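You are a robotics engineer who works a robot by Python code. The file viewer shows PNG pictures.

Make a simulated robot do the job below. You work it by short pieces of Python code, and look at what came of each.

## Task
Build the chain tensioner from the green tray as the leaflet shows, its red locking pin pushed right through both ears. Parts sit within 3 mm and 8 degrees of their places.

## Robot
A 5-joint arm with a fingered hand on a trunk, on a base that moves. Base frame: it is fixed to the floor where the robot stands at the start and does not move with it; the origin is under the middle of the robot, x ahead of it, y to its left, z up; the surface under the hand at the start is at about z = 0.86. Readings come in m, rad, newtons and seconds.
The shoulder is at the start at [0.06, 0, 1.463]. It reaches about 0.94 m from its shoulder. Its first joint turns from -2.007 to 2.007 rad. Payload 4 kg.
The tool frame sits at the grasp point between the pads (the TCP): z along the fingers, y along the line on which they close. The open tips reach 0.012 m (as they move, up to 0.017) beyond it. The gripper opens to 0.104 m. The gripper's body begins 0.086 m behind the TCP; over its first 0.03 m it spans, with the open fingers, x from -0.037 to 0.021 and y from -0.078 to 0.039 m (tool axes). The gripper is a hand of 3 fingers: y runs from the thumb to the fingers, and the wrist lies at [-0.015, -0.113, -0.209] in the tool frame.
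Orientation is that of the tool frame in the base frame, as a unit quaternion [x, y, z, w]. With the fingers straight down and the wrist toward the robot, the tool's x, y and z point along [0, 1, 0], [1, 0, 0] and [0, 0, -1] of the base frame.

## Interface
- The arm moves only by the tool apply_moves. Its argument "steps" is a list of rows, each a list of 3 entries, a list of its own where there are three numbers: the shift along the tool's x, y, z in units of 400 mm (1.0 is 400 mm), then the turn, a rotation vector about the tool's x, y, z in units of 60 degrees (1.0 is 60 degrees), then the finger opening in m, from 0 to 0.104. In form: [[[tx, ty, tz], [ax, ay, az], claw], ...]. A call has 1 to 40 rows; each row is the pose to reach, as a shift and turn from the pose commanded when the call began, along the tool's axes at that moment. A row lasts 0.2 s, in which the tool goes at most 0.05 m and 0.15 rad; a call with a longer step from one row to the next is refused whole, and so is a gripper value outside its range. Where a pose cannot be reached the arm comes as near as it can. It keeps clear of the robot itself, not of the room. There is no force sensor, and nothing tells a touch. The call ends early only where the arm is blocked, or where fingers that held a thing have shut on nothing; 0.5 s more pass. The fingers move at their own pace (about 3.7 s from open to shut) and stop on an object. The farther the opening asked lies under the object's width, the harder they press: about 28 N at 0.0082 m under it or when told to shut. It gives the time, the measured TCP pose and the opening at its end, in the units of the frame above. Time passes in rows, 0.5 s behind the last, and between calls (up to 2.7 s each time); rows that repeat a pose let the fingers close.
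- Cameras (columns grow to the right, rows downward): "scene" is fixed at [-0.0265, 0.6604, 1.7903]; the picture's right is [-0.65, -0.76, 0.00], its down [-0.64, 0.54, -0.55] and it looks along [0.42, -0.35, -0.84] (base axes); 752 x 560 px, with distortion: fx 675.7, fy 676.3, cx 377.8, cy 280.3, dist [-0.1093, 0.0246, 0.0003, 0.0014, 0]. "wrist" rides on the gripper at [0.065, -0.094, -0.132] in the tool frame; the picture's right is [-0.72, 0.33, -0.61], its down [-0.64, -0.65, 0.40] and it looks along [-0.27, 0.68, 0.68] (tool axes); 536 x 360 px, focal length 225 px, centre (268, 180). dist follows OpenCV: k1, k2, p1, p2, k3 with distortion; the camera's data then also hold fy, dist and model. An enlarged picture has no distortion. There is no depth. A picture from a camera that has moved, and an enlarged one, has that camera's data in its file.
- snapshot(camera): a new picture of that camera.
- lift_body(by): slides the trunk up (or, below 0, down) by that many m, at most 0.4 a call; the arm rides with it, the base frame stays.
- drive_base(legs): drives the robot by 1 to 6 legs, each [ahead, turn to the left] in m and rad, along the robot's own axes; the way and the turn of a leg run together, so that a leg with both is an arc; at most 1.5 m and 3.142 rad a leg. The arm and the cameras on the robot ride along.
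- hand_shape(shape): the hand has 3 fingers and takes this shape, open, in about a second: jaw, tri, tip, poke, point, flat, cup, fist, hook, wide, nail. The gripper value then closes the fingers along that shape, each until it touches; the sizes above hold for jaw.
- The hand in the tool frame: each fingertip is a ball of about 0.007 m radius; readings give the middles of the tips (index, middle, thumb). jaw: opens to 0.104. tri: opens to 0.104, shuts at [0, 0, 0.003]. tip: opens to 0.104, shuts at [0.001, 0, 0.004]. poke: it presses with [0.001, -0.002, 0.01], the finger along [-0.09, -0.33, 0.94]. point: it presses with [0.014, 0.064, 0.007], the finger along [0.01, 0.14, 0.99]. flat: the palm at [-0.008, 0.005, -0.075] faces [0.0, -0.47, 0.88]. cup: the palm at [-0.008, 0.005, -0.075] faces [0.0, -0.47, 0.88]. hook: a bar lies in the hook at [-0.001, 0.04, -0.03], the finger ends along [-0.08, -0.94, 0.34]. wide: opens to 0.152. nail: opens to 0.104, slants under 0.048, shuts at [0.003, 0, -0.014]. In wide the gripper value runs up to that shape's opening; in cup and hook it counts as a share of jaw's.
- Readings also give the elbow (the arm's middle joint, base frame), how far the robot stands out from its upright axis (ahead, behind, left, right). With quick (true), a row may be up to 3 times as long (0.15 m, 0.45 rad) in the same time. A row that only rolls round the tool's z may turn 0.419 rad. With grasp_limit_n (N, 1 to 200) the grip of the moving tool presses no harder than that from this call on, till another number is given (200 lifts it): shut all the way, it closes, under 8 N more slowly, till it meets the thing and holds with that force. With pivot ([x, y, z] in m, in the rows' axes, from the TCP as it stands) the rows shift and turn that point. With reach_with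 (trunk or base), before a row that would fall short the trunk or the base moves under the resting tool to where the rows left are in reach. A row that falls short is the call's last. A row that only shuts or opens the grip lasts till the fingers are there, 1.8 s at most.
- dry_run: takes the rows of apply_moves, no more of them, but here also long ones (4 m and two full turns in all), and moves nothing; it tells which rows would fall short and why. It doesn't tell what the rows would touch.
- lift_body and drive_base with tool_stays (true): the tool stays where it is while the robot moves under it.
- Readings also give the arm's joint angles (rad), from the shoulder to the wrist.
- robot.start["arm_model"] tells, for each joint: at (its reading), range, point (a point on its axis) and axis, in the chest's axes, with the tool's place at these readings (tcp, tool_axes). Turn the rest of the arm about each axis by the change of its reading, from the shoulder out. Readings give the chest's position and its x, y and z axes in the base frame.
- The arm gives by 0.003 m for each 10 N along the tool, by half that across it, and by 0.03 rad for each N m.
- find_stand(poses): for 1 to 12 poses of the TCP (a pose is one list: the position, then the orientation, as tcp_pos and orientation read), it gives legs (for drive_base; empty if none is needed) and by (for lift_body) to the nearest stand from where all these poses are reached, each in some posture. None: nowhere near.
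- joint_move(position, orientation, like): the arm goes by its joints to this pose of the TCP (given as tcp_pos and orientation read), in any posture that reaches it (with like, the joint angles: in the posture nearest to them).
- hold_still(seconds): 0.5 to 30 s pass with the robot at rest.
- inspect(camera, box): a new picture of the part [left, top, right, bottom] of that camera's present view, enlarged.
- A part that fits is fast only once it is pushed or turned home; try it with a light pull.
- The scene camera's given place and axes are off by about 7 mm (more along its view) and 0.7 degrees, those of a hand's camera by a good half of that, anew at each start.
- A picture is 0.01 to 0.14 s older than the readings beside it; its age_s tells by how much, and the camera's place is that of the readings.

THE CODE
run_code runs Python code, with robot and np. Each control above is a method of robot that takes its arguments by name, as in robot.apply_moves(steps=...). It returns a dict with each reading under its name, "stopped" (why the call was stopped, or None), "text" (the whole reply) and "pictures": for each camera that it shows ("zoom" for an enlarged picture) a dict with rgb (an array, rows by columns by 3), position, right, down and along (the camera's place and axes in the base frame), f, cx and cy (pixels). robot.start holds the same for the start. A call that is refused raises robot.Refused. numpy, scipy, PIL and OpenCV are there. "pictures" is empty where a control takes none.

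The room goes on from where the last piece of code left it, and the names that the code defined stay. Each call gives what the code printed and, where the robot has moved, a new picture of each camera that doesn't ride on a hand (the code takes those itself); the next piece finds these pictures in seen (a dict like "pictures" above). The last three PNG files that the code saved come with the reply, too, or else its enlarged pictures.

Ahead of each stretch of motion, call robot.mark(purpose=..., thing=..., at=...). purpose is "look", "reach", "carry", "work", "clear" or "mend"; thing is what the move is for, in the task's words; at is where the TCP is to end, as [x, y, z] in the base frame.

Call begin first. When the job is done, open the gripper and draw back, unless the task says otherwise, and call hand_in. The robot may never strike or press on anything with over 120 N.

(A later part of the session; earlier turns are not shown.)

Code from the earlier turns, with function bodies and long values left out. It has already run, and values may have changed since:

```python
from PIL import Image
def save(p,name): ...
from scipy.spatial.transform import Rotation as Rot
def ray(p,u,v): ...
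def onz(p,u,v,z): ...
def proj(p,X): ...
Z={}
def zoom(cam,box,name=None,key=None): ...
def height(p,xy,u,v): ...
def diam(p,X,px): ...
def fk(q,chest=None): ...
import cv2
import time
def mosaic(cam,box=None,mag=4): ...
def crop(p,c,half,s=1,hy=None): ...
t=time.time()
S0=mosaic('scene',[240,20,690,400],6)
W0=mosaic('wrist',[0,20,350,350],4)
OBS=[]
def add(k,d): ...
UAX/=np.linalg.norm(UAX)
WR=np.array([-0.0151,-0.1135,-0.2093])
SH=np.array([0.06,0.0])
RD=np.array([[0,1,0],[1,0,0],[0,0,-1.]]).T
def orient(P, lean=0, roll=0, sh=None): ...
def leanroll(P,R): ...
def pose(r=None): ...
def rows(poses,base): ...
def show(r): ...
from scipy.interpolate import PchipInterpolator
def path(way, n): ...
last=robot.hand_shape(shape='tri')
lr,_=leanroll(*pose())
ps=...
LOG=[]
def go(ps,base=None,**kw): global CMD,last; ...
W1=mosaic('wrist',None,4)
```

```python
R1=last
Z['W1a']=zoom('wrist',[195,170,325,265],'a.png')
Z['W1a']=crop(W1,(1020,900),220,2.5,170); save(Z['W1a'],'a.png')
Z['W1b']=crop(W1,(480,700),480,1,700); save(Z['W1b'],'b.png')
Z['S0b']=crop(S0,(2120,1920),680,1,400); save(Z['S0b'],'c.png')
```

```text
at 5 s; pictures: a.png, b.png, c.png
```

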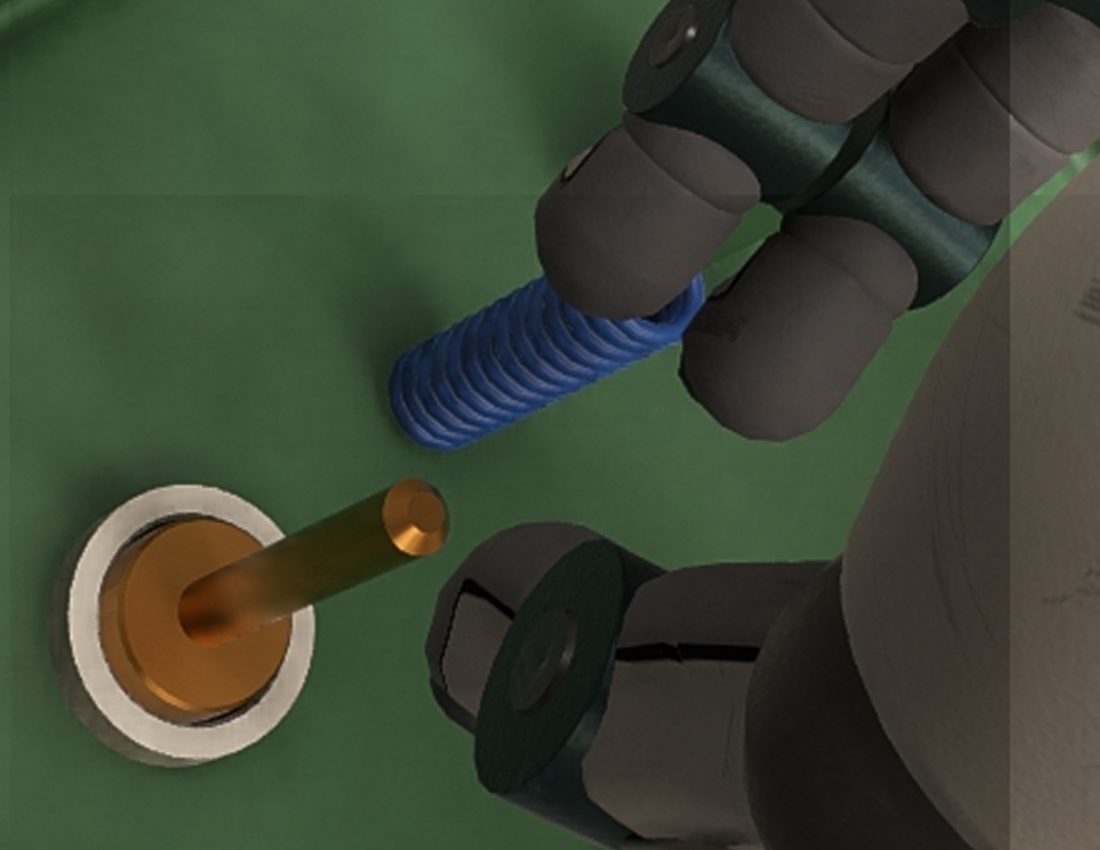

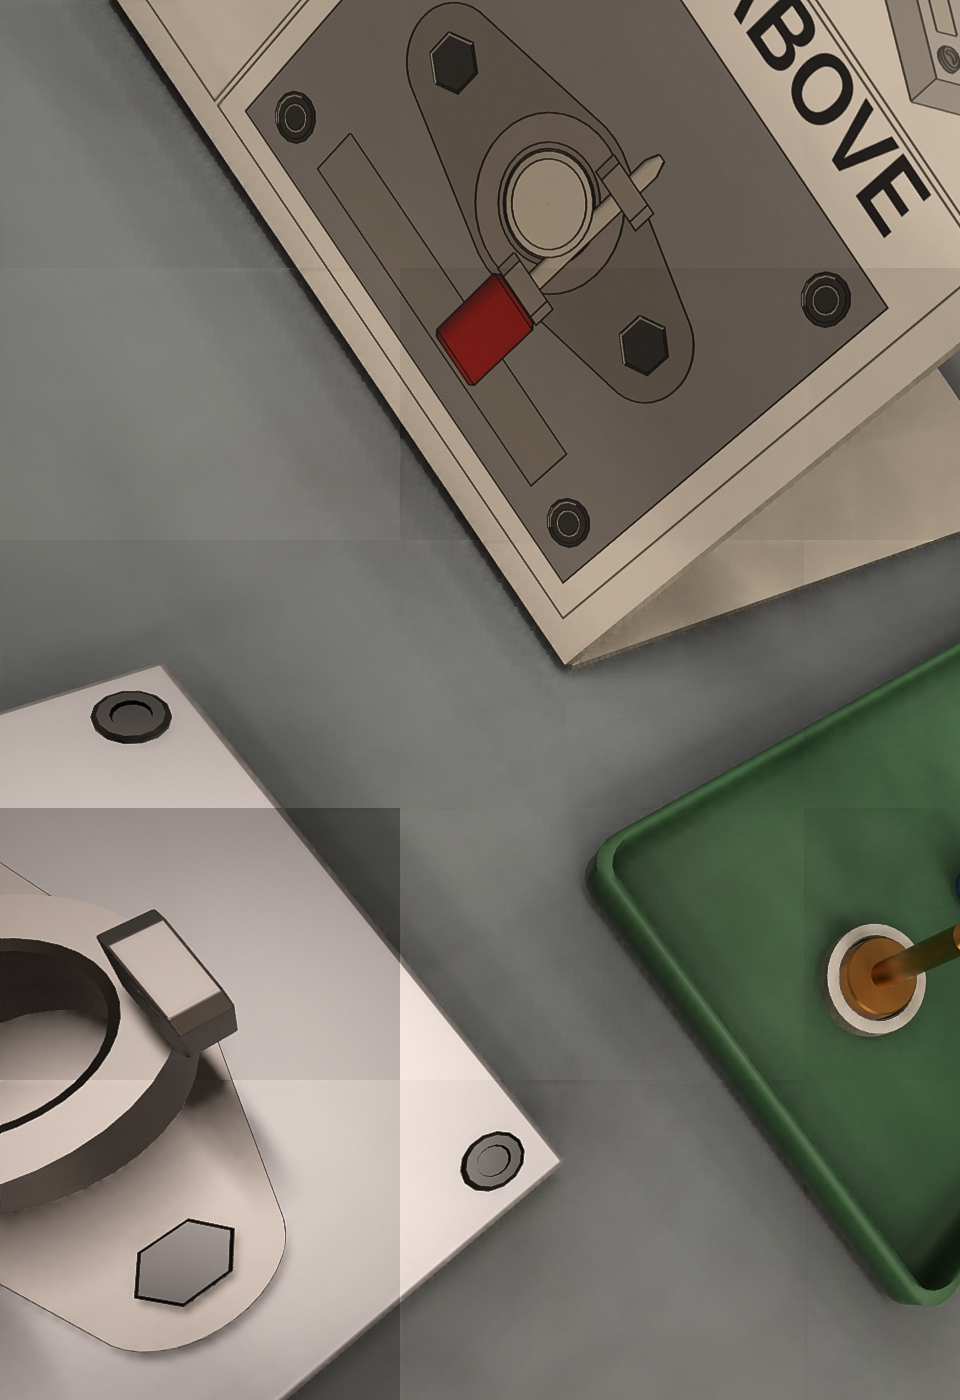

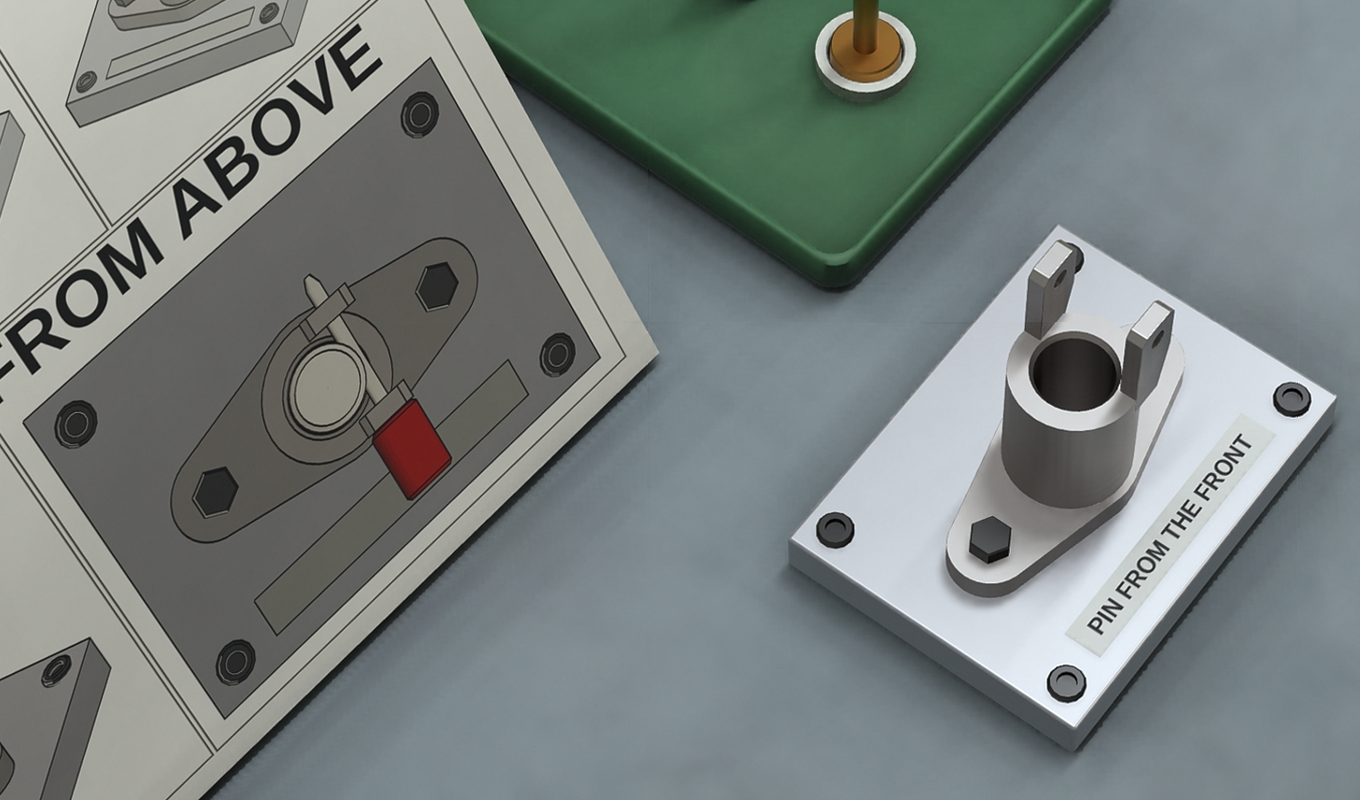

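```python
add('W1b',dict(L1=(246,110),L2=(563,582),L3=(888,308),L4=(318,169),L5=(350,134),L6=(566,454),L7=(531,485),c4=(161,665),c1=(560,1161),s4=(132,714),fIL=(110,947),fOL=(163,919),fOR=(219,990),fIR=(168,1021)))
add('S0b',dict(L1=(225,718),L2=(599,357),L3=(431,58),L4=(277,635),L5=(255,602),L6=(509,360),L7=(529,394),c4=(790,540),c1=(1059,225),s4=(835,528),c2=(1336,397),c3=(1075,728),s2=(1292,397),s3=(1067,682)))
add('h0',dict(fOL=(293,108),fIL=(318,125),fIR=(361,76),fOR=(336,60),nIL=(468,217),nOL=(494,234),nOR=(536,184),nIR=(510,168)))
add('W1a',dict(gtop=(425,513),ring=(191,622)))
add('g0',dict(gtop=(498,230),ring=(496,418)))
READ={'0':robot.start,'1':R1}
POSEOF={'W0a':'0','W1a':'1','W1b':'1','s1':'1'}
TIPS=[('W1a',0,615,238),('W1a',1,765,360),('s1',0,296,243),('s1',1,316,199),('s1',2,414,256)]
LEVEL=[['c1','c2','c3','c4'],['s2','s3','s4'],['b1a','b1b','b1c','b1d','b4a','b4b','b4c','b4d'],['fOL','fIL','fIR','fOR','nIL','nOL','nOR','nIR']]
VERT=[('gtop','ring')]
from scipy.optimize import least_squares
def camR(p):
    M=np.array([p['right'],p['down'],p['along']]).T; U,_,V=np.linalg.svd(M); return U@V
for k,r in (('W0a',robot.start),('W1a',R1)):
    P,R=pose(r); print(R.T@(Z[k]['position']-P),Rot.from_matrix(R.T@camR(Z[k])).as_rotvec())
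P,R=pose(R1); CT=R.T@(Z['W1a']['position']-P); CR=R.T@camR(Z['W1a'])
def isw(p): return p['position'][2]<1.7
def corr(p,cal,dp=None,P=None):
    q=dict(p);Rc=camR(p)
    if isw(p):
        c=cal[6:12]; pos=p['position']+Rc@c[3:]; Rn=Rc@Rot.from_rotvec(c[:3]).as_matrix(); q['f']=p['f']*(1+cal[13])
        if dp is not None:
            D=Rot.from_rotvec(dp[:3]).as_matrix(); pos=P+D@(pos-P)+dp[3:]; Rn=D@Rn
    else:
        c=cal[:6]; pos=p['position']+Rc@c[3:]; Rn=Rc@Rot.from_rotvec(c[:3]).as_matrix(); q['f']=p['f']*(1+cal[12])
    q.update(position=pos,right=Rn[:,0],down=Rn[:,1],along=Rn[:,2]); return q
def tri(rays):
    A=sum(np.eye(3)-np.outer(d,d) for o,d in rays); b=sum((np.eye(3)-np.outer(d,d))@o for o,d in rays); X=np.linalg.solve(A,b)
    return X,[np.linalg.norm(np.cross(X-o,d)) for o,d in rays]
def bundle(sp=0.0004,sr=0.002,sf=0.001,verbose=True):
    global CAL,DP,PT
    names=sorted({o[1] for o in OBS}); pk=sorted(READ)
    X0=[]
    for n in names:
        rs=[ray(Z[k],u,v) for k,m,u,v in OBS if m==n]
        if len(rs)>1 and max(np.linalg.norm(r[0]-rs[0][0]) for r in rs)>0.01: X0.append(tri(rs)[0])
        else: o,d=rs[0]; X0.append(o+d*(0.9-o[2])/d[2])
    PO={k:pose(READ[k]) for k in pk}
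    def un(x): return x[:14],{k:x[14+6*i:20+6*i] for i,k in enumerate(pk)},{n:x[14+6*len(pk)+3*i:][:3] for i,n in enumerate(names)}
    keys={o[0] for o in OBS}|{t[0] for t in TIPS}
    def res(x):
        cal,dp,pt=un(x); C={k:(corr(Z[k],cal,dp[POSEOF[k]],PO[POSEOF[k]][0]) if isw(Z[k]) else corr(Z[k],cal)) for k in keys}
        r=[]
        for k,n,u,v in OBS: r+=list((proj(C[k],pt[n])-[u,v])/C[k]['f']/(0.0014 if isw(Z[k]) else 0.0003))
        for k,i,u,v in TIPS:
            j=POSEOF[k];P,R=PO[j]; X=P+dp[j][3:]+R@np.array(READ[j]['fingertips'][i]); dist=(X-C[k]['position'])@C[k]['along']
            r+=list((proj(C[k],X)-[u,v])/C[k]['f']*dist/0.0007)
        for L in LEVEL:
            z=np.array([pt[n][2] for n in L]); r+=list((z-z.mean())/0.0002)
        for a,b in VERT: r+=list((pt[a]-pt[b])[:2]/0.0002)
        r+=list(cal/np.array([.01]*3+[.006,.006,.012]+[.006]*3+[.004,.004,.006]+[sf,sf]))
        for k in pk: r+=list(dp[k]/np.array([sr]*3+[sp]*3))
        return np.array(r)
    s=least_squares(res,np.r_[np.zeros(14+6*len(pk)),np.ravel(X0)],x_scale=0.001,loss='soft_l1',f_scale=2)
    CAL,DP,PT=un(s.x); sd=np.sqrt(np.diag(np.linalg.inv(s.jac.T@s.jac)))
    if verbose:
        print('cal',CAL*1e3,'\nsd',sd[:14]*1e3,'rms',np.sqrt(np.mean(s.fun**2)))
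        for k in pk: print('dp',k,DP[k]*1e3)
        for i,o in enumerate(OBS+TIPS):
            if np.abs(s.fun[2*i:2*i+2]).max()>2 or (i>=len(OBS) and np.abs(s.fun[2*i:2*i+2]).max()>1): print(o,s.fun[2*i:2*i+2])
    return un(sd)[2]
sd=bundle()
for n in ['gtop','ring','c1','c2','c3','c4','fOL','fIL','fIR','fOR','nIL','nOL','nOR','nIR']: print(n,PT[n],sd[n]*1e3)
```

```text
[ 0.0653 -0.0954 -0.1318] [-0.6807  0.8368  2.3449]
[ 0.0645 -0.0931 -0.1325] [-0.6792  0.8385  2.3441]
cal [ 2.5796 -1.7857 -3.3748  0.1944 -0.3951  7.0266  5.4981 -6.123   1.8854 -0.2094 -1.9433 -2.5379  0.0513  0.0106] 
sd [3.827  3.0414 1.9617 3.2023 3.9441 3.8427 3.3359 3.6101 2.4005 0.762  0.8726 1.2567 0.9964 0.9947] rms 0.571127441757498
dp 0 [-0.291  -0.2897  1.1675 -0.0339 -0.0061 -0.006 ]
dp 1 [ 0.0312  0.4008 -0.6534  0.0302  0.0104  0.0114]
('S0a', 'b1c', 436, 793) [-1.1708  2.272 ]
('S0a', 'b2a', 384, 599) [ 0.1242 -2.3735]
('s1', 2, 414, 256) [ 0.4462 -1.3432]
gtop [0.4538 0.2409 0.9163] [1.1293 0.7057 1.6487]
ring [0.4538 0.2409 0.8711] [1.1313 0.7166 1.9072]
c1 [0.3759 0.2404 0.8757] [0.9397 0.7035 1.6667]
c2 [0.2906 0.2206 0.8757] [0.8832 0.8521 1.6718]
c3 [0.2646 0.3347 0.8757] [0.964  0.7773 1.6718]
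c4 [0.3497 0.3548 0.8757] [0.9437 0.749  1.6522]
fOL [0.3374 0.2876 0.9511] [0.867  0.6611 1.4795]
fIL [0.3331 0.2865 0.951 ] [0.8636 0.666  1.4808]
fIR [0.3351 0.2769 0.9511] [0.8634 0.671  1.483 ]
fOR [0.3394 0.2782 0.9511] [0.8677 0.6662 1.4823]
nIL [0.3095 0.281  0.9511] [0.9063 0.7584 1.4898]
nOL [0.3053 0.2802 0.9511] [0.9059 0.7615 1.4898]
nOR [0.3074 0.2706 0.9511] [0.9017 0.7679 1.4898]
nIR [0.3115 0.2715 0.9511] [0.9024 0.7646 1.4898]
at 5 s; pictures: none, as the robot has not moved
```

```python
CT=np.array([0.0649,-0.0942,-0.1321]); CR=Rot.from_rotvec([-0.6800,0.8376,2.3445]).as_matrix()
def campose(p):
    R=camR(p)@CR.T; return p['position']-R@CT,R
robot.start['cp']=campose(Z['W0a']); R1['cp']=campose(Z['W1a']); READ['0']=dict(robot.start,cp=campose(Z['W0a']))
def rpose(r): return np.array(r['tcp_pos']),Rot.from_quat(r['orientation']).as_matrix()
def pose(r=None): return (r or last)['cp']
def after(r):
    global last
    last=r; w=robot.snapshot(camera='wrist')['pictures']['wrist']; last['cp']=campose(w); last['w']=w
def go(ps,base=None,**kw):
    global CMD
    base=base or pose()
    after(robot.apply_moves(steps=rows(ps,base),**kw)); CMD=(ps[-1][0].copy(),ps[-1][1].copy()); show(last)
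    P,R=pose(); P2,R2=rpose(last); P3,R3,_=fk(last['joint angles'],np.array(last['chest position']))
    print('P',P,'err mm cam',(P-CMD[0])*1e3,'read',(P2-CMD[0])*1e3,'fk',(P3-CMD[0])*1e3)
    print('rot mrad',*[Rot.from_matrix(r@CMD[1].T).as_rotvec()*1e3 for r in(R,R2,R3)]); LOG.append((CMD,last)); return last
def here(g):
    P,R=pose(); return [*P,*leanroll(P,R)[0],g]
def tcp_for(X,t,lean=0,roll=0):
    P=np.array(X,float)
    for _ in range(6): P=np.array(X)-orient(P,lean,roll)@np.array(t)
    return P
sd=bundle(); print(PT['gtop'])
T=tcp_for(PT['gtop'],[0,0.0025,-0.0025]); print(T)
robot.mark(purpose='reach',thing='bronze spring guide in the green tray',at=T.tolist())
go(path([here(0.03),[T[0],T[1],T[2]+0.015,0,0,0.03],[*T,0,0,0.03]],6))
READ['2']=last
zoom('wrist',[200,170,330,260],'a.png','W2a'); POSEOF['W2a']='2'
zoom('scene',[345,215,425,275],'b.png','s2'); POSEOF['s2']='2'
```

```text
cal [ 2.9738 -1.8964 -3.3558 -0.7557 -0.4712  3.5749  5.7254 -6.0161  1.8905  0.5811 -2.7901 -2.4868  0.0234  0.0108] 
sd [3.8213 3.039  1.9562 3.2109 3.952  3.8349 3.3437 3.6024 2.3966 0.7625 0.8776 1.2584 0.9957 0.9948] rms 0.5715205540942401
dp 0 [-0.2155 -0.304   1.145  -0.0268  0.0027 -0.012 ]
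dp 1 [ 0.0035  0.3789 -0.6046  0.0217 -0.0027  0.0142]
('S0a', 'b1c', 436, 793) [-1.1592  2.2766]
('S0a', 'b2a', 384, 599) [ 0.1233 -2.3672]
('s1', 2, 414, 256) [ 0.3314 -1.4167]
[0.455  0.2413 0.9166]
[0.4528 0.2401 0.9141]
{'stopped': None, 'clock': 6.2, 'tcp_pos': [0.4528, 0.2426, 0.9117], 'orientation': [0.503, 0.864, 0.001, 0.001], 'gripper_width': 0.0282, 'fingertips': [[0.0096, 0.0225, 0.0039], [-0.0089, 0.0221, 0.0027], [0.0005, -0.022, 0.003]], 'joint angles': [-0.518, 1.417, 0.0, 1.812, 0.0, -0.738, 0.002], 'chest position': [-0.0, 0.0011, 1.4628]}
P [0.4532 0.2428 0.9127] err mm cam [ 0.3597  2.6961 -1.4045] read [-0.0297  2.5362 -2.3797] fk [ 1.0199  2.8592 -1.3583]
rot mrad [ 3.3874 -0.9478  0.9888] [ 0.7215 -2.7356  0.6289] [ 3.4378 -3.5576  0.5225]
at 6 s; pictures: scene, a.png, b.png
```

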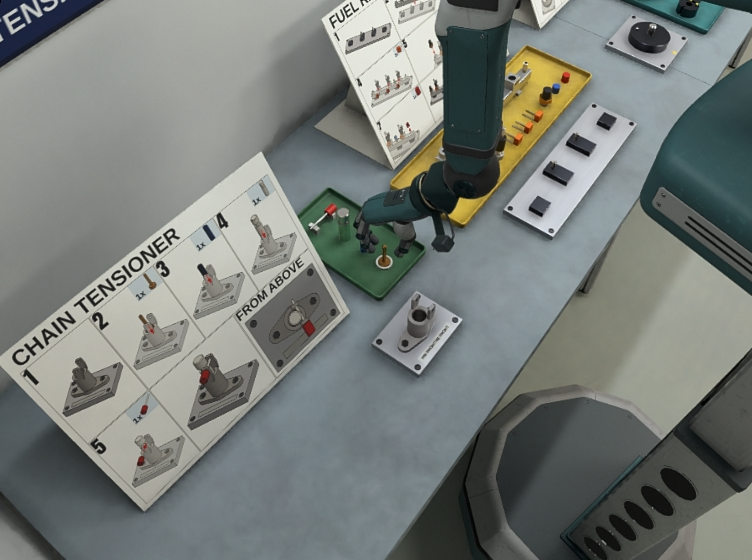

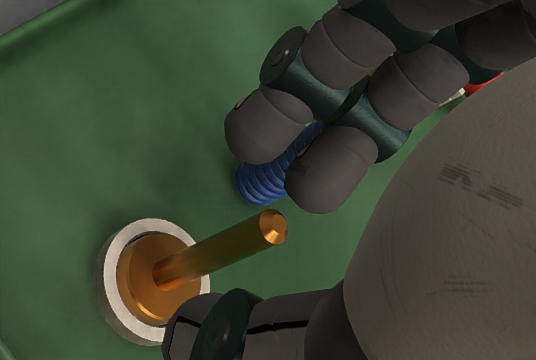

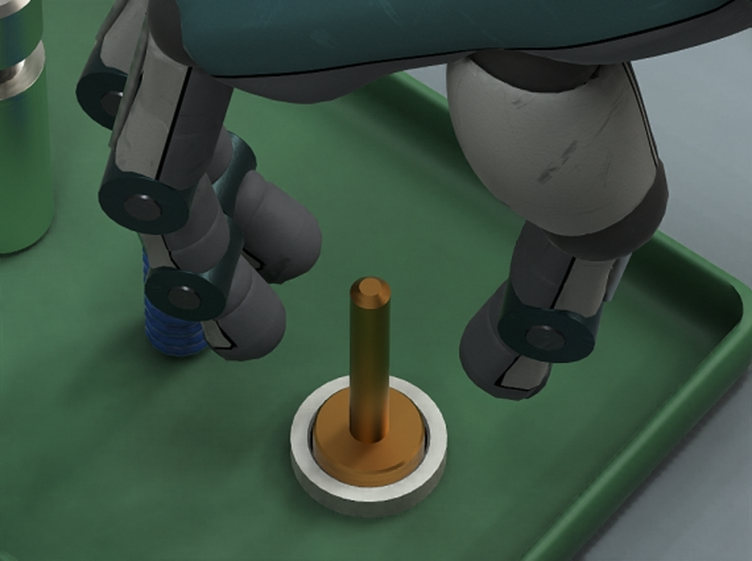

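```python
def comp(A,B): return A[0]+A[1]@B[0],A[1]@B[1]
def inv(A): return -A[1].T@A[0],A[1].T
C1=comp(READ['0']['cp'],comp(inv(rpose(robot.start)),LOG[0][0])); C2=comp(C1,comp(inv(R1['cp']),LOG[1][0]))
for C,r in((C1,R1),(C2,last)): print((r['cp'][0]-C[0])*1e3,Rot.from_matrix(r['cp'][1]@C[1].T).as_rotvec()*1e3, leanroll(*C))
add('W2a',dict(gtop=(278,224)))
add('s2',dict(gtop=(370,286),ring=(369,438)))
TIPS+=[('W2a',0,256,133),('W2a',1,316,183),('s2',0,245,320),('s2',1,281,243),('s2',2,501,355)]
sd=bundle()
def true(k):
    P,R=pose(READ[k]); return P+DP[k][3:],Rot.from_rotvec(DP[k][:3]).as_matrix()@R
P,R=true('2'); print(PT['gtop'],R.T@(PT['gtop']-P)*1e3)
print(robot.dry_run(steps=[[[0,0,0],[0,0,0],0.03]]))
print(P+np.array(last['fingertips'])@R.T)
```

```text
[ 0.1922 -1.8997  1.8953] [-3.5755  4.1362  2.854 ] (array([0.0004, 0.0021]), array([-0.    , -0.0009,  0.0006]))
[0.3954 0.6705 0.4772] [-0.1915  3.1819  3.8482] (array([-0.0054,  0.0058]), array([-0.    , -0.0024,  0.0017]))
cal [ 1.8383 -3.9939 -4.1829  0.3538 -0.8552 -1.7347  6.7402 -7.3303  1.706   1.0203 -3.2873 -3.4737 -0.0169 -0.0003] 
sd [3.7186 2.9271 1.789  3.158  3.9393 3.5036 3.296  3.5611 2.2783 0.7264 0.7901 1.1353 0.9954 0.9945] rms 0.6126271430491459
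dp 0 [-0.031  -0.3402  1.1147 -0.0557 -0.0136 -0.0068]
dp 1 [-0.0838  0.4177 -0.4656  0.1301  0.7673 -0.1655]
dp 2 [ 0.0597 -0.0986  0.0693 -0.0737 -0.726   0.1689]
('S0a', 'b1c', 436, 793) [-1.2081  2.1893]
('S0a', 'b2a', 384, 599) [ 0.1271 -2.3872]
('W1a', 0, 615, 238) [-1.0536  1.2696]
('s1', 0, 296, 243) [1.2674 0.919 ]
('s1', 2, 414, 256) [ 0.8385 -1.4202]
('W2a', 0, 256, 133) [-0.5946 -1.1125]
('s2', 0, 245, 320) [-1.4359  0.9919]
[0.4555 0.2425 0.9161] [-0.8017  2.3384 -3.2775]
{'stopped': None, 'text': 'every row is in reach\nfingertips at the last pose, as now bent (base frame): [[0.468, 0.26, 0.909], [0.477, 0.244, 0.91], [0.434, 0.23, 0.909]]', 'every row is in reach': '', 'fingertips at the last pose, as now bent (base frame)': [[0.468, 0.26, 0.909], [0.477, 0.244, 0.91], [0.434, 0.23, 0.909]], 'pictures': {}}
[[0.4679 0.2615 0.909 ]
 [0.4767 0.2452 0.9102]
 [0.4337 0.2316 0.9098]]
at 6 s; pictures: scene
```

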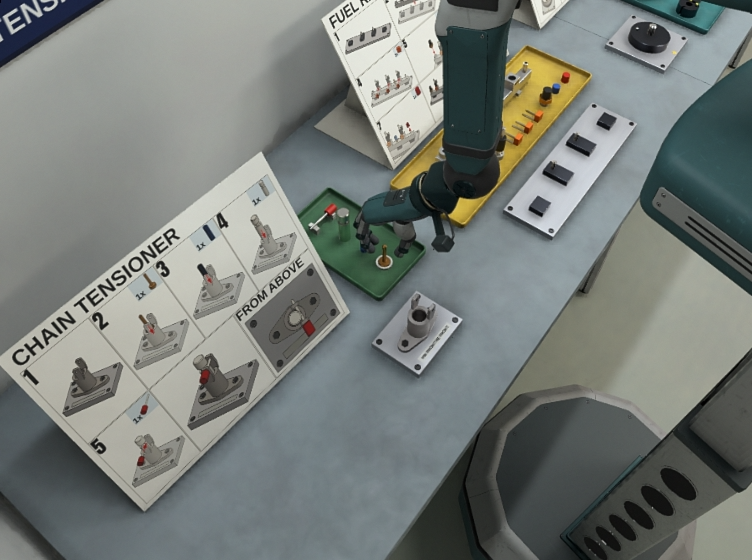

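```python
def meanR(*Rs): return Rot.from_matrix(np.array(Rs)).mean().as_matrix()
def est(r=None):
    r=r or last; P,R=pose(r);P2,R2=rpose(r);P3,R3,_=fk(r['joint angles'],np.array(r['chest position']))
    return (P+P2+P3)/3,meanR(R,R2,R3)
CMD=(true('2')[0],est()[1]); print(CMD[0],leanroll(*CMD))
def cur(g): return [*CMD[0],*leanroll(*CMD)[0],g]
T=CMD[0]+CMD[1]@np.array([-0.0011,0,-0.0005])
robot.mark(purpose='reach',thing='bronze spring guide in the green tray',at=T.tolist())
go([(T,orient(T),0.022),(T,orient(T),0.0),(T,orient(T),0.0)],CMD,grasp_limit_n=8)
print(last['text'])
READ['3']=last
zoom('wrist',[215,190,305,250],'a.png','W3a'); POSEOF['W3a']='3'
zoom('scene',[345,215,425,275],'b.png','s3'); POSEOF['s3']='3'
```

```text
[0.4531 0.242  0.9128] (array([-0.0033,  0.0026]), array([-0.    , -0.0006,  0.0004]))
{'stopped': None, 'clock': 8.7, 'tcp_pos': [0.4535, 0.2394, 0.9129], 'orientation': [0.503, 0.864, 0.001, 0.001], 'gripper_width': 0.0, 'fingertips': [[0.0076, 0.001, 0.0043], [-0.0101, 0.0061, 0.0032], [-0.0019, -0.002, 0.0006]], 'joint angles': [-0.517, 1.419, 0.0, 1.813, 0.0, -0.74, 0.0], 'chest position': [-0.0, 0.001, 1.4628]}
P [0.4525 0.2401 0.9137] err mm cam [-1.1897 -0.9282  0.4021] read [-0.1576 -1.6762 -0.4429] fk [-0.6383  0.6623 -1.4538]
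rot mrad [ 1.8479 -2.3049 -0.1093] [ 0.7229 -2.7352 -0.3949] [ 1.8939 -3.285   0.093 ]
clock: 8.7
tcp_pos: [0.4535, 0.2394, 0.9129]
orientation: [0.503, 0.864, 0.001, 0.001]
gripper_width: 0.0
shape: tri
fingertips: [[0.0076, 0.001, 0.0043], [-0.0101, 0.0061, 0.0032], [-0.0019, -0.002, 0.0006]]
joint angles: [-0.517, 1.419, 0.0, 1.813, 0.0, -0.74, 0.0]
elbow: [0.3582, 0.1664, 1.4725]
joints allow a turn about the tool's z of: [0.0, 0.0]
trunk travel left (down, up): [-0.976, 0.014]
robot x, y, heading: [-0.0026, -0.0018, -0.005]
stands out: [0.503, 0.286, 0.326, 0.326]
chest position: [-0.0, 0.001, 1.4628]
chest axes: [[1.0, 0.0, 0.0], [0.0, 1.0, -0.0002], [0.0, 0.0002, 1.0]]
at 9 s; pictures: scene, a.png, b.png
```

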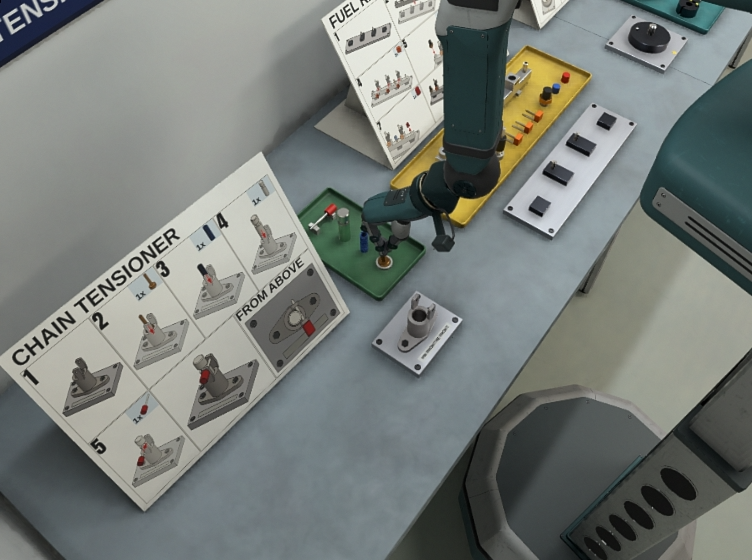

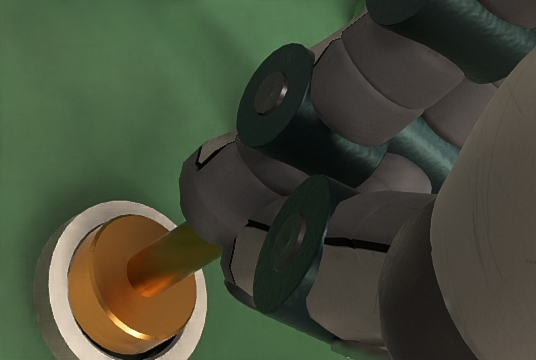

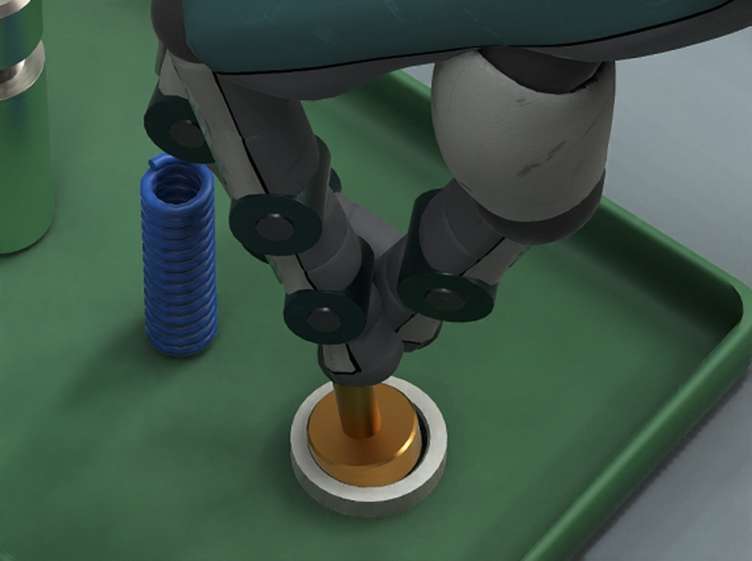

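```python
T=CMD[0]+np.array([0,0,0.042])
robot.mark(purpose='mend',thing='bronze spring guide: grip anew',at=T.tolist())
go(path([cur(0),[*T,0,0,0]],7),CMD)
READ['4']=last
zoom('wrist',[200,190,290,265],'a.png','W4a'); POSEOF['W4a']='4'
zoom('scene',[345,215,425,275],'b.png','s4'); POSEOF['s4']='4'
```

```text
{'stopped': None, 'clock': 10.6, 'tcp_pos': [0.4544, 0.2403, 0.9533], 'orientation': [0.503, 0.864, 0.001, 0.002], 'gripper_width': 0.0, 'fingertips': [[0.0088, 0.0031, 0.0047], [-0.0092, 0.0074, 0.0039], [-0.0009, -0.0032, 0.0017]], 'joint angles': [-0.515, 1.295, 0.0, 1.923, 0.0, -0.728, -0.002], 'chest position': [0.0002, 0.0011, 1.4628]}
P [0.4548 0.2402 0.9544] err mm cam [ 1.1787 -0.8813 -0.9273] read [ 0.7424 -0.7762 -2.0429] fk [ 0.935   0.3997 -1.057 ]
rot mrad [ 0.695  -2.8248 -0.1173] [-0.2833 -4.4643 -0.3949] [ 1.826  -5.6227 -0.3133]
at 11 s; pictures: scene, a.png, b.png
```

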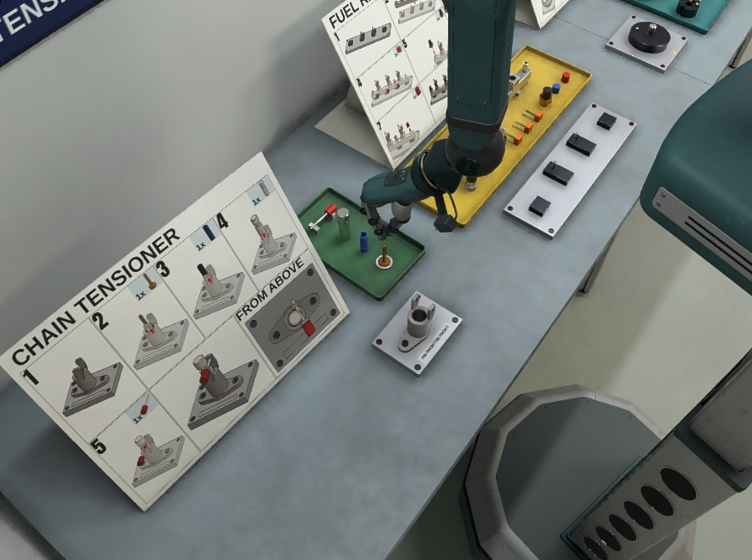

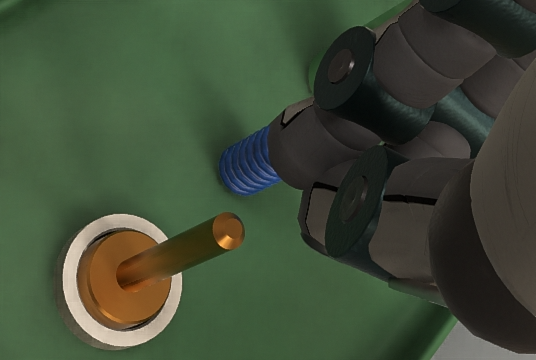

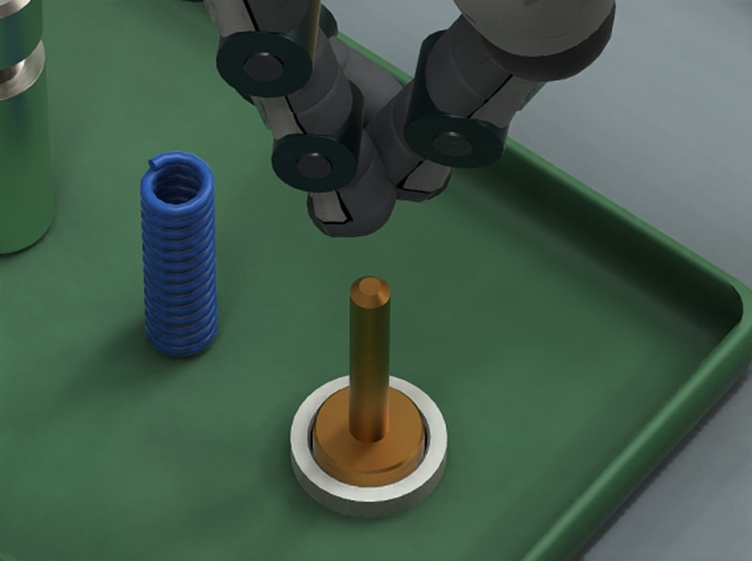

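```python
after(robot.hand_shape(shape='tip')); show(last)
READ['5']=last
zoom('wrist',[190,130,350,320],'a.png','W5a'); POSEOF['W5a']='5'
zoom('scene',[325,180,450,275],'b.png','s5'); POSEOF['s5']='5'
zoom('wrist',[200,190,290,265],'c.png','W5b'); POSEOF['W5b']='5'
print(pose()[0],est()[0],CMD[0])
```

```text
{'stopped': None, 'clock': 11.5, 'tcp_pos': [0.4544, 0.2403, 0.9533], 'orientation': [0.503, 0.864, 0.001, 0.002], 'gripper_width': 0.0932, 'fingertips': [[0.003, 0.0516, 0.005], [-0.009, -0.0046, -0.0441], [-0.0001, -0.0557, 0.002]], 'joint angles': [-0.515, 1.295, 0.0, 1.923, 0.0, -0.728, -0.002], 'chest position': [0.0001, 0.001, 1.4628]}
[0.4547 0.2402 0.9544] [0.4545 0.2406 0.954 ] [0.4537 0.2411 0.9553]
at 12 s; pictures: scene, a.png, b.png, c.png
```

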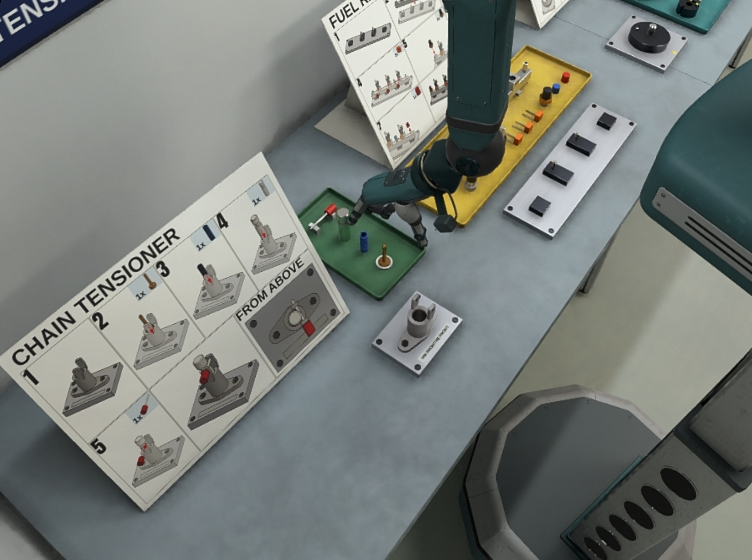

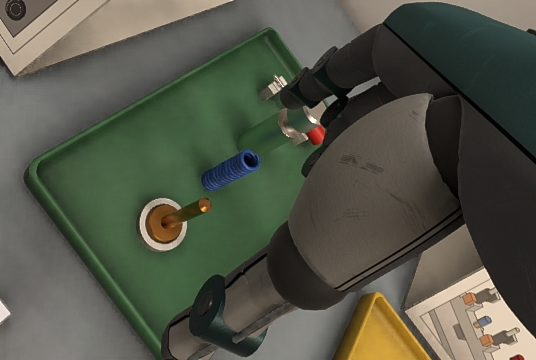

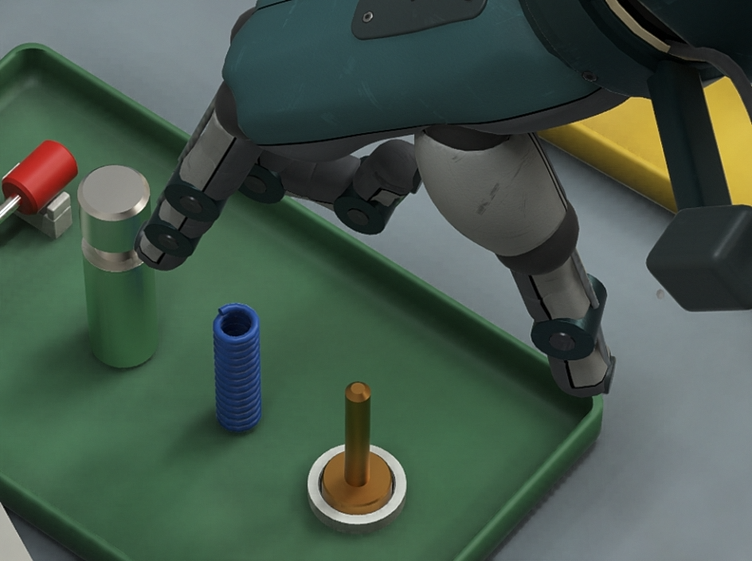

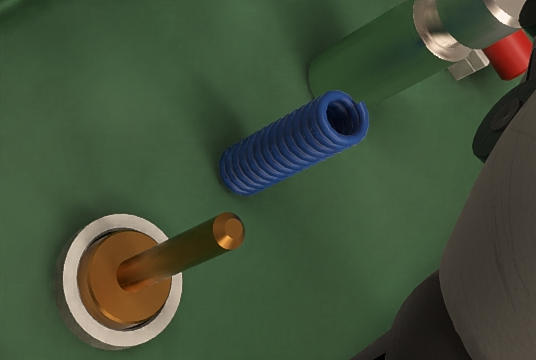

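```python
add('W5b',dict(gtop=(231,230),ring=(122,280),stop=(344,115)))
add('g0',dict(stop=(257,98)))
del READ['3'],READ['4']
sd=bundle(sp=0.0007); print(PT['gtop'],PT['stop'])
T=tcp_for(PT['gtop'],[0.001,0.0,-0.0022]); print(T)
robot.mark(purpose='reach',thing='bronze spring guide in the green tray',at=T.tolist())
n=15; ps=[]
for i in range(1,n+1):
    s=0.5-0.5*np.cos(np.pi*(i/n)**2); P=CMD[0]+(T-CMD[0])*s
    ps.append((P,orient(P),max(0.02,0.09-0.007*i)))
go(ps,CMD)
READ['6']=last
zoom('wrist',[215,185,305,250],'a.png','W6a'); POSEOF['W6a']='6'
zoom('scene',[345,215,425,275],'b.png','s6'); POSEOF['s6']='6'
```

```text
cal [ 2.5223 -3.3144 -3.7538 -0.3067 -0.254  -0.8042  6.3261 -6.8392  1.7041  0.9141 -3.3778 -3.5095 -0.0114  0.0296] 
sd [3.727  2.9175 2.1635 3.159  3.9389 3.7878 3.2361 3.5874 2.3961 0.727  0.7789 1.1616 0.9954 0.994 ] rms 0.5773305694496484
dp 0 [-0.0993 -0.3984  1.0678 -0.1327 -0.041  -0.0076]
dp 1 [-0.1267  0.3654 -0.6009  0.2443  0.7167 -0.3017]
dp 2 [ 0.0434 -0.1005  0.0777 -0.1769 -0.9137  0.34  ]
dp 5 [ 0.0172  0.1297  0.1101  0.0632  0.1671 -0.0321]
('S0a', 'b1c', 436, 793) [-1.1867  2.2128]
('S0a', 'b2a', 384, 599) [ 0.1246 -2.3721]
('W1a', 0, 615, 238) [-1.0343  1.2817]
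('s1', 0, 296, 243) [1.0874 0.9876]
('s1', 2, 414, 256) [ 0.6963 -1.3707]
('W2a', 0, 256, 133) [-0.5742 -1.1008]
('s2', 0, 245, 320) [-1.2962  0.9502]
[0.4555 0.2424 0.9162] [0.4967 0.2513 0.9121]
[0.456  0.2415 0.914 ]
{'stopped': None, 'clock': 17.9, 'tcp_pos': [0.4563, 0.2401, 0.9135], 'orientation': [0.503, 0.864, 0.001, 0.002], 'gripper_width': 0.0218, 'fingertips': [[0.0001, 0.0169, 0.0045], [-0.0091, -0.0043, -0.0472], [-0.0001, -0.018, 0.0029]], 'joint angles': [-0.513, 1.414, 0.0, 1.812, 0.0, -0.733, -0.003], 'chest position': [-0.0, 0.0011, 1.4628]}
P [0.4554 0.2407 0.914 ] err mm cam [-0.5229 -0.7623  0.0328] read [ 0.3272 -1.4097 -0.4966] fk [-0.3573 -0.4453 -0.5056]
rot mrad [ 2.1772 -2.1985  1.1569] [-0.287  -4.464   1.2595] [-0.1822 -3.309   0.1407]
at 18 s; pictures: scene, a.png, b.png
```

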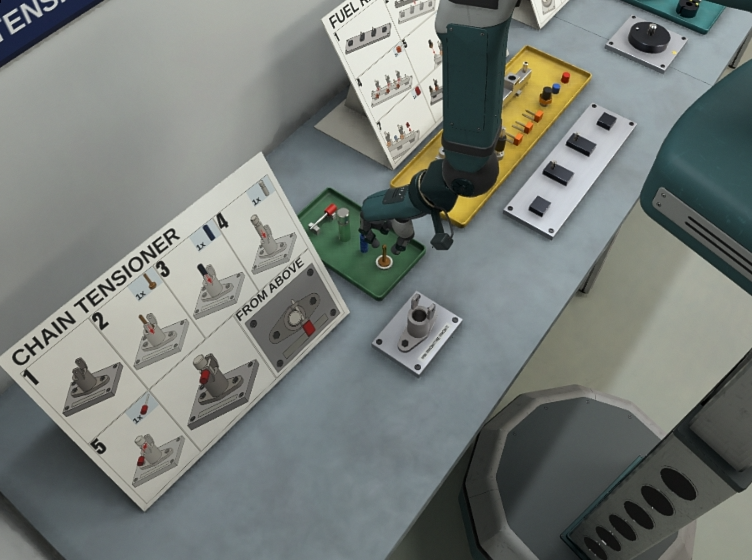

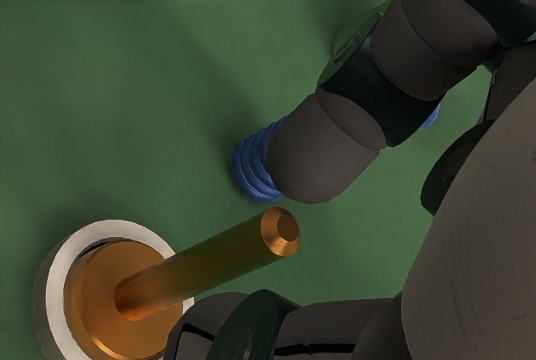

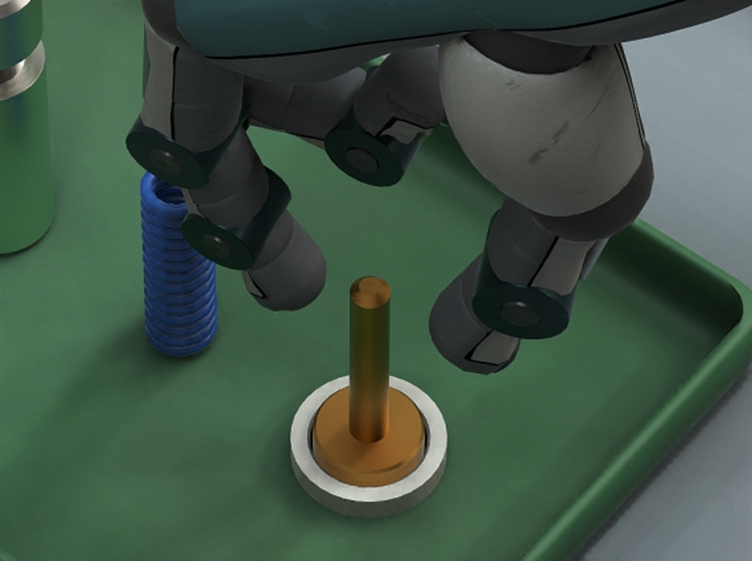

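```python
add('W6a',dict(gtop=(287,227)))
TIPS+=[('W6a',0,309,160),('s6',0,284,270),('s6',2,472,330)]
sd=bundle(sp=0.0007)
P,R=true('6'); print(PT['gtop'],R.T@(PT['gtop']-P)*1e3)
def C(k):
    if isw(Z[k]):
        j=POSEOF.get(k)
        return corr(Z[k],CAL,DP[j],pose(READ[j])[0]) if j in DP else corr(Z[k],CAL)
    return corr(Z[k],CAL)
def draw(p,name,balls=(),lines=(),s=2):
    q=crop(p,(p['rgb'].shape[1]//2,p['rgb'].shape[0]//2),p['rgb'].shape[1]//2,s,p['rgb'].shape[0]//2)
    im=(255*(q['rgb']/255.)**0.7).astype(np.uint8)
    for X,r in balls:
        u=proj(q,X)-0.5; rr=r*q['f']/np.linalg.norm(X-q['position']); cv2.circle(im,(int(u[0]*16),int(u[1]*16)),int(rr*16),(255,0,0),1,cv2.LINE_AA,4)
    for L in lines: cv2.polylines(im,[((proj(q,np.array(L))-0.5)*16).astype(np.int32)],False,(0,255,255),1,cv2.LINE_AA,4)
    Image.fromarray(im).save(name)
tp=P+np.array(last['fingertips'])[[0,2]]@R.T
for k,n in(('W6a','a.png'),('s6','b.png')): draw(C(k),n,[(t,0.007) for t in tp],[tp,[PT['gtop'],PT['ring']]],1.5)
```

```text
cal [ 2.0309 -3.4676 -4.2884  0.0175 -0.6058 -0.7769  6.7144 -7.4861  1.6488  0.9807 -3.2329 -3.5628 -0.0071  0.0165] 
sd [3.7124 2.8996 2.1146 3.1446 3.9401 3.649  3.2215 3.5683 2.376  0.7137 0.7494 1.1188 0.9953 0.9938] rms 0.5766378621897986
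dp 0 [-0.1304 -0.3853  1.0115 -0.1015 -0.0597  0.0214]
dp 1 [-0.0841  0.3555 -0.5393  0.0997  0.8242 -0.3012]
dp 2 [ 0.0471 -0.1152  0.0841 -0.3316 -0.7906  0.3617]
dp 5 [ 0.0506  0.177   0.1066 -0.0243  0.2836 -0.0839]
dp 6 [-0.0077  0.0374  0.0112  0.3557 -0.2398 -0.0001]
('S0a', 'b1c', 436, 793) [-1.1794  2.2443]
('S0a', 'b2a', 384, 599) [ 0.1261 -2.3804]
('W1a', 0, 615, 238) [-0.9552  1.1705]
('s1', 2, 414, 256) [ 0.5366 -1.385 ]
('W2a', 0, 256, 133) [-0.4926 -1.2099]
('W2a', 1, 316, 183) [ 1.074  -0.5505]
('s2', 0, 245, 320) [-1.4788  0.8861]
('s6', 0, 284, 270) [0.0905 1.1105]
('s6', 2, 472, 330) [ 0.8542 -1.0518]
[0.4552 0.2425 0.9163] [ 2.0517  0.4167 -2.2869]
at 18 s; pictures: a.png, b.png
```

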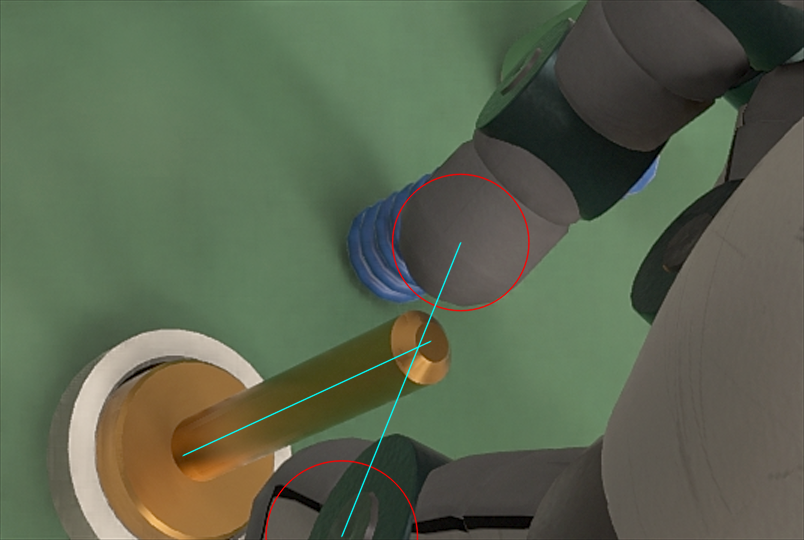

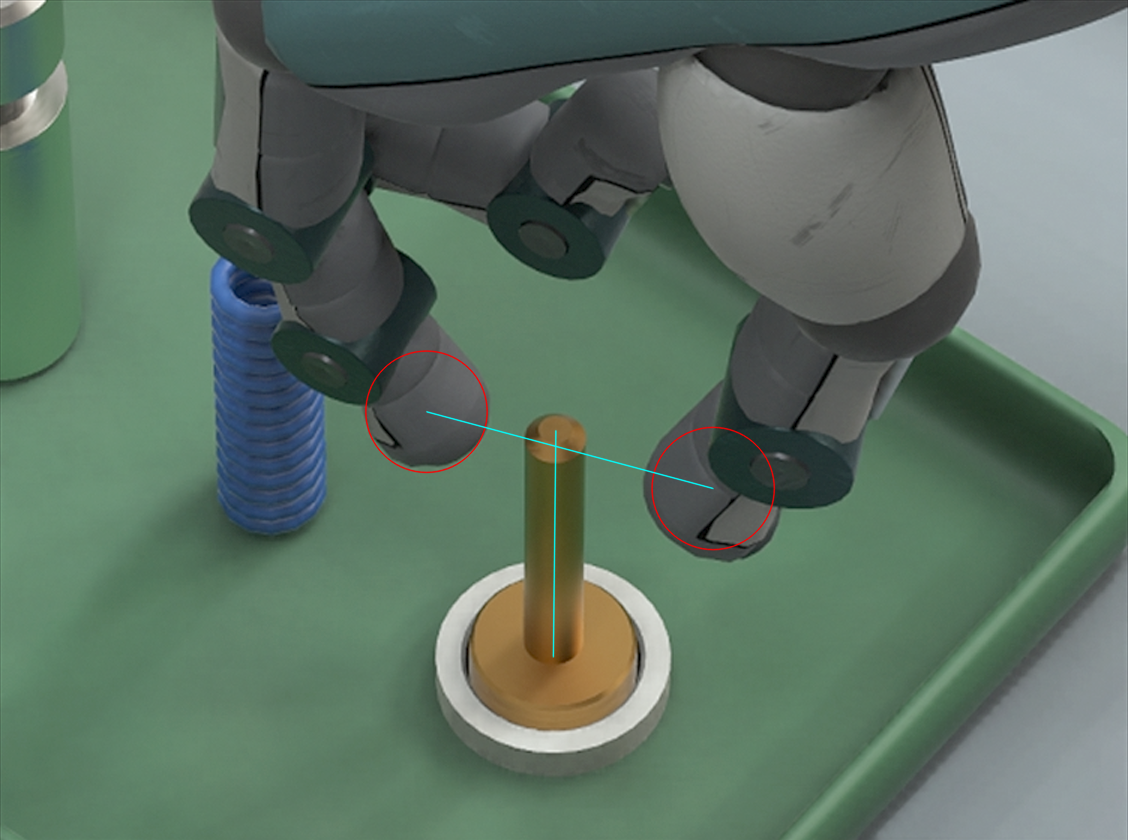

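```python
T=CMD[0]+CMD[1]@np.array([0.0015,0.0006,0.0])
robot.mark(purpose='reach',thing='bronze spring guide in the green tray',at=T.tolist())
go([(T,orient(T),0.02),(T,orient(T),0.0),(T,orient(T),0.0)],CMD,grasp_limit_n=6)
READ['7']=last
zoom('wrist',[215,190,305,260],'a.png','W7a'); POSEOF['W7a']='7'
zoom('scene',[345,215,425,275],'b.png','s7'); POSEOF['s7']='7'
```

```text
{'stopped': None, 'clock': 20.0, 'tcp_pos': [0.4557, 0.2426, 0.9132], 'orientation': [0.504, 0.864, 0.002, 0.001], 'gripper_width': 0.0043, 'fingertips': [[0.0011, 0.0078, 0.0032], [-0.0094, -0.0035, -0.0539], [0.0, -0.0103, 0.0031]], 'joint angles': [-0.517, 1.414, 0.0, 1.808, 0.0, -0.73, 0.0], 'chest position': [-0.0, 0.001, 1.4628]}
P [0.4572 0.2424 0.9146] err mm cam [ 1.4691 -0.7219  0.5805] read [-0.0559 -0.5106 -0.7966] fk [ 0.2968  0.3522 -0.3317]
rot mrad [ 2.8172 -2.6635 -0.6949] [ 2.4537 -3.7375 -3.6999] [ 1.8965 -3.2835 -1.484 ]
at 20 s; pictures: scene, a.png, b.png
```

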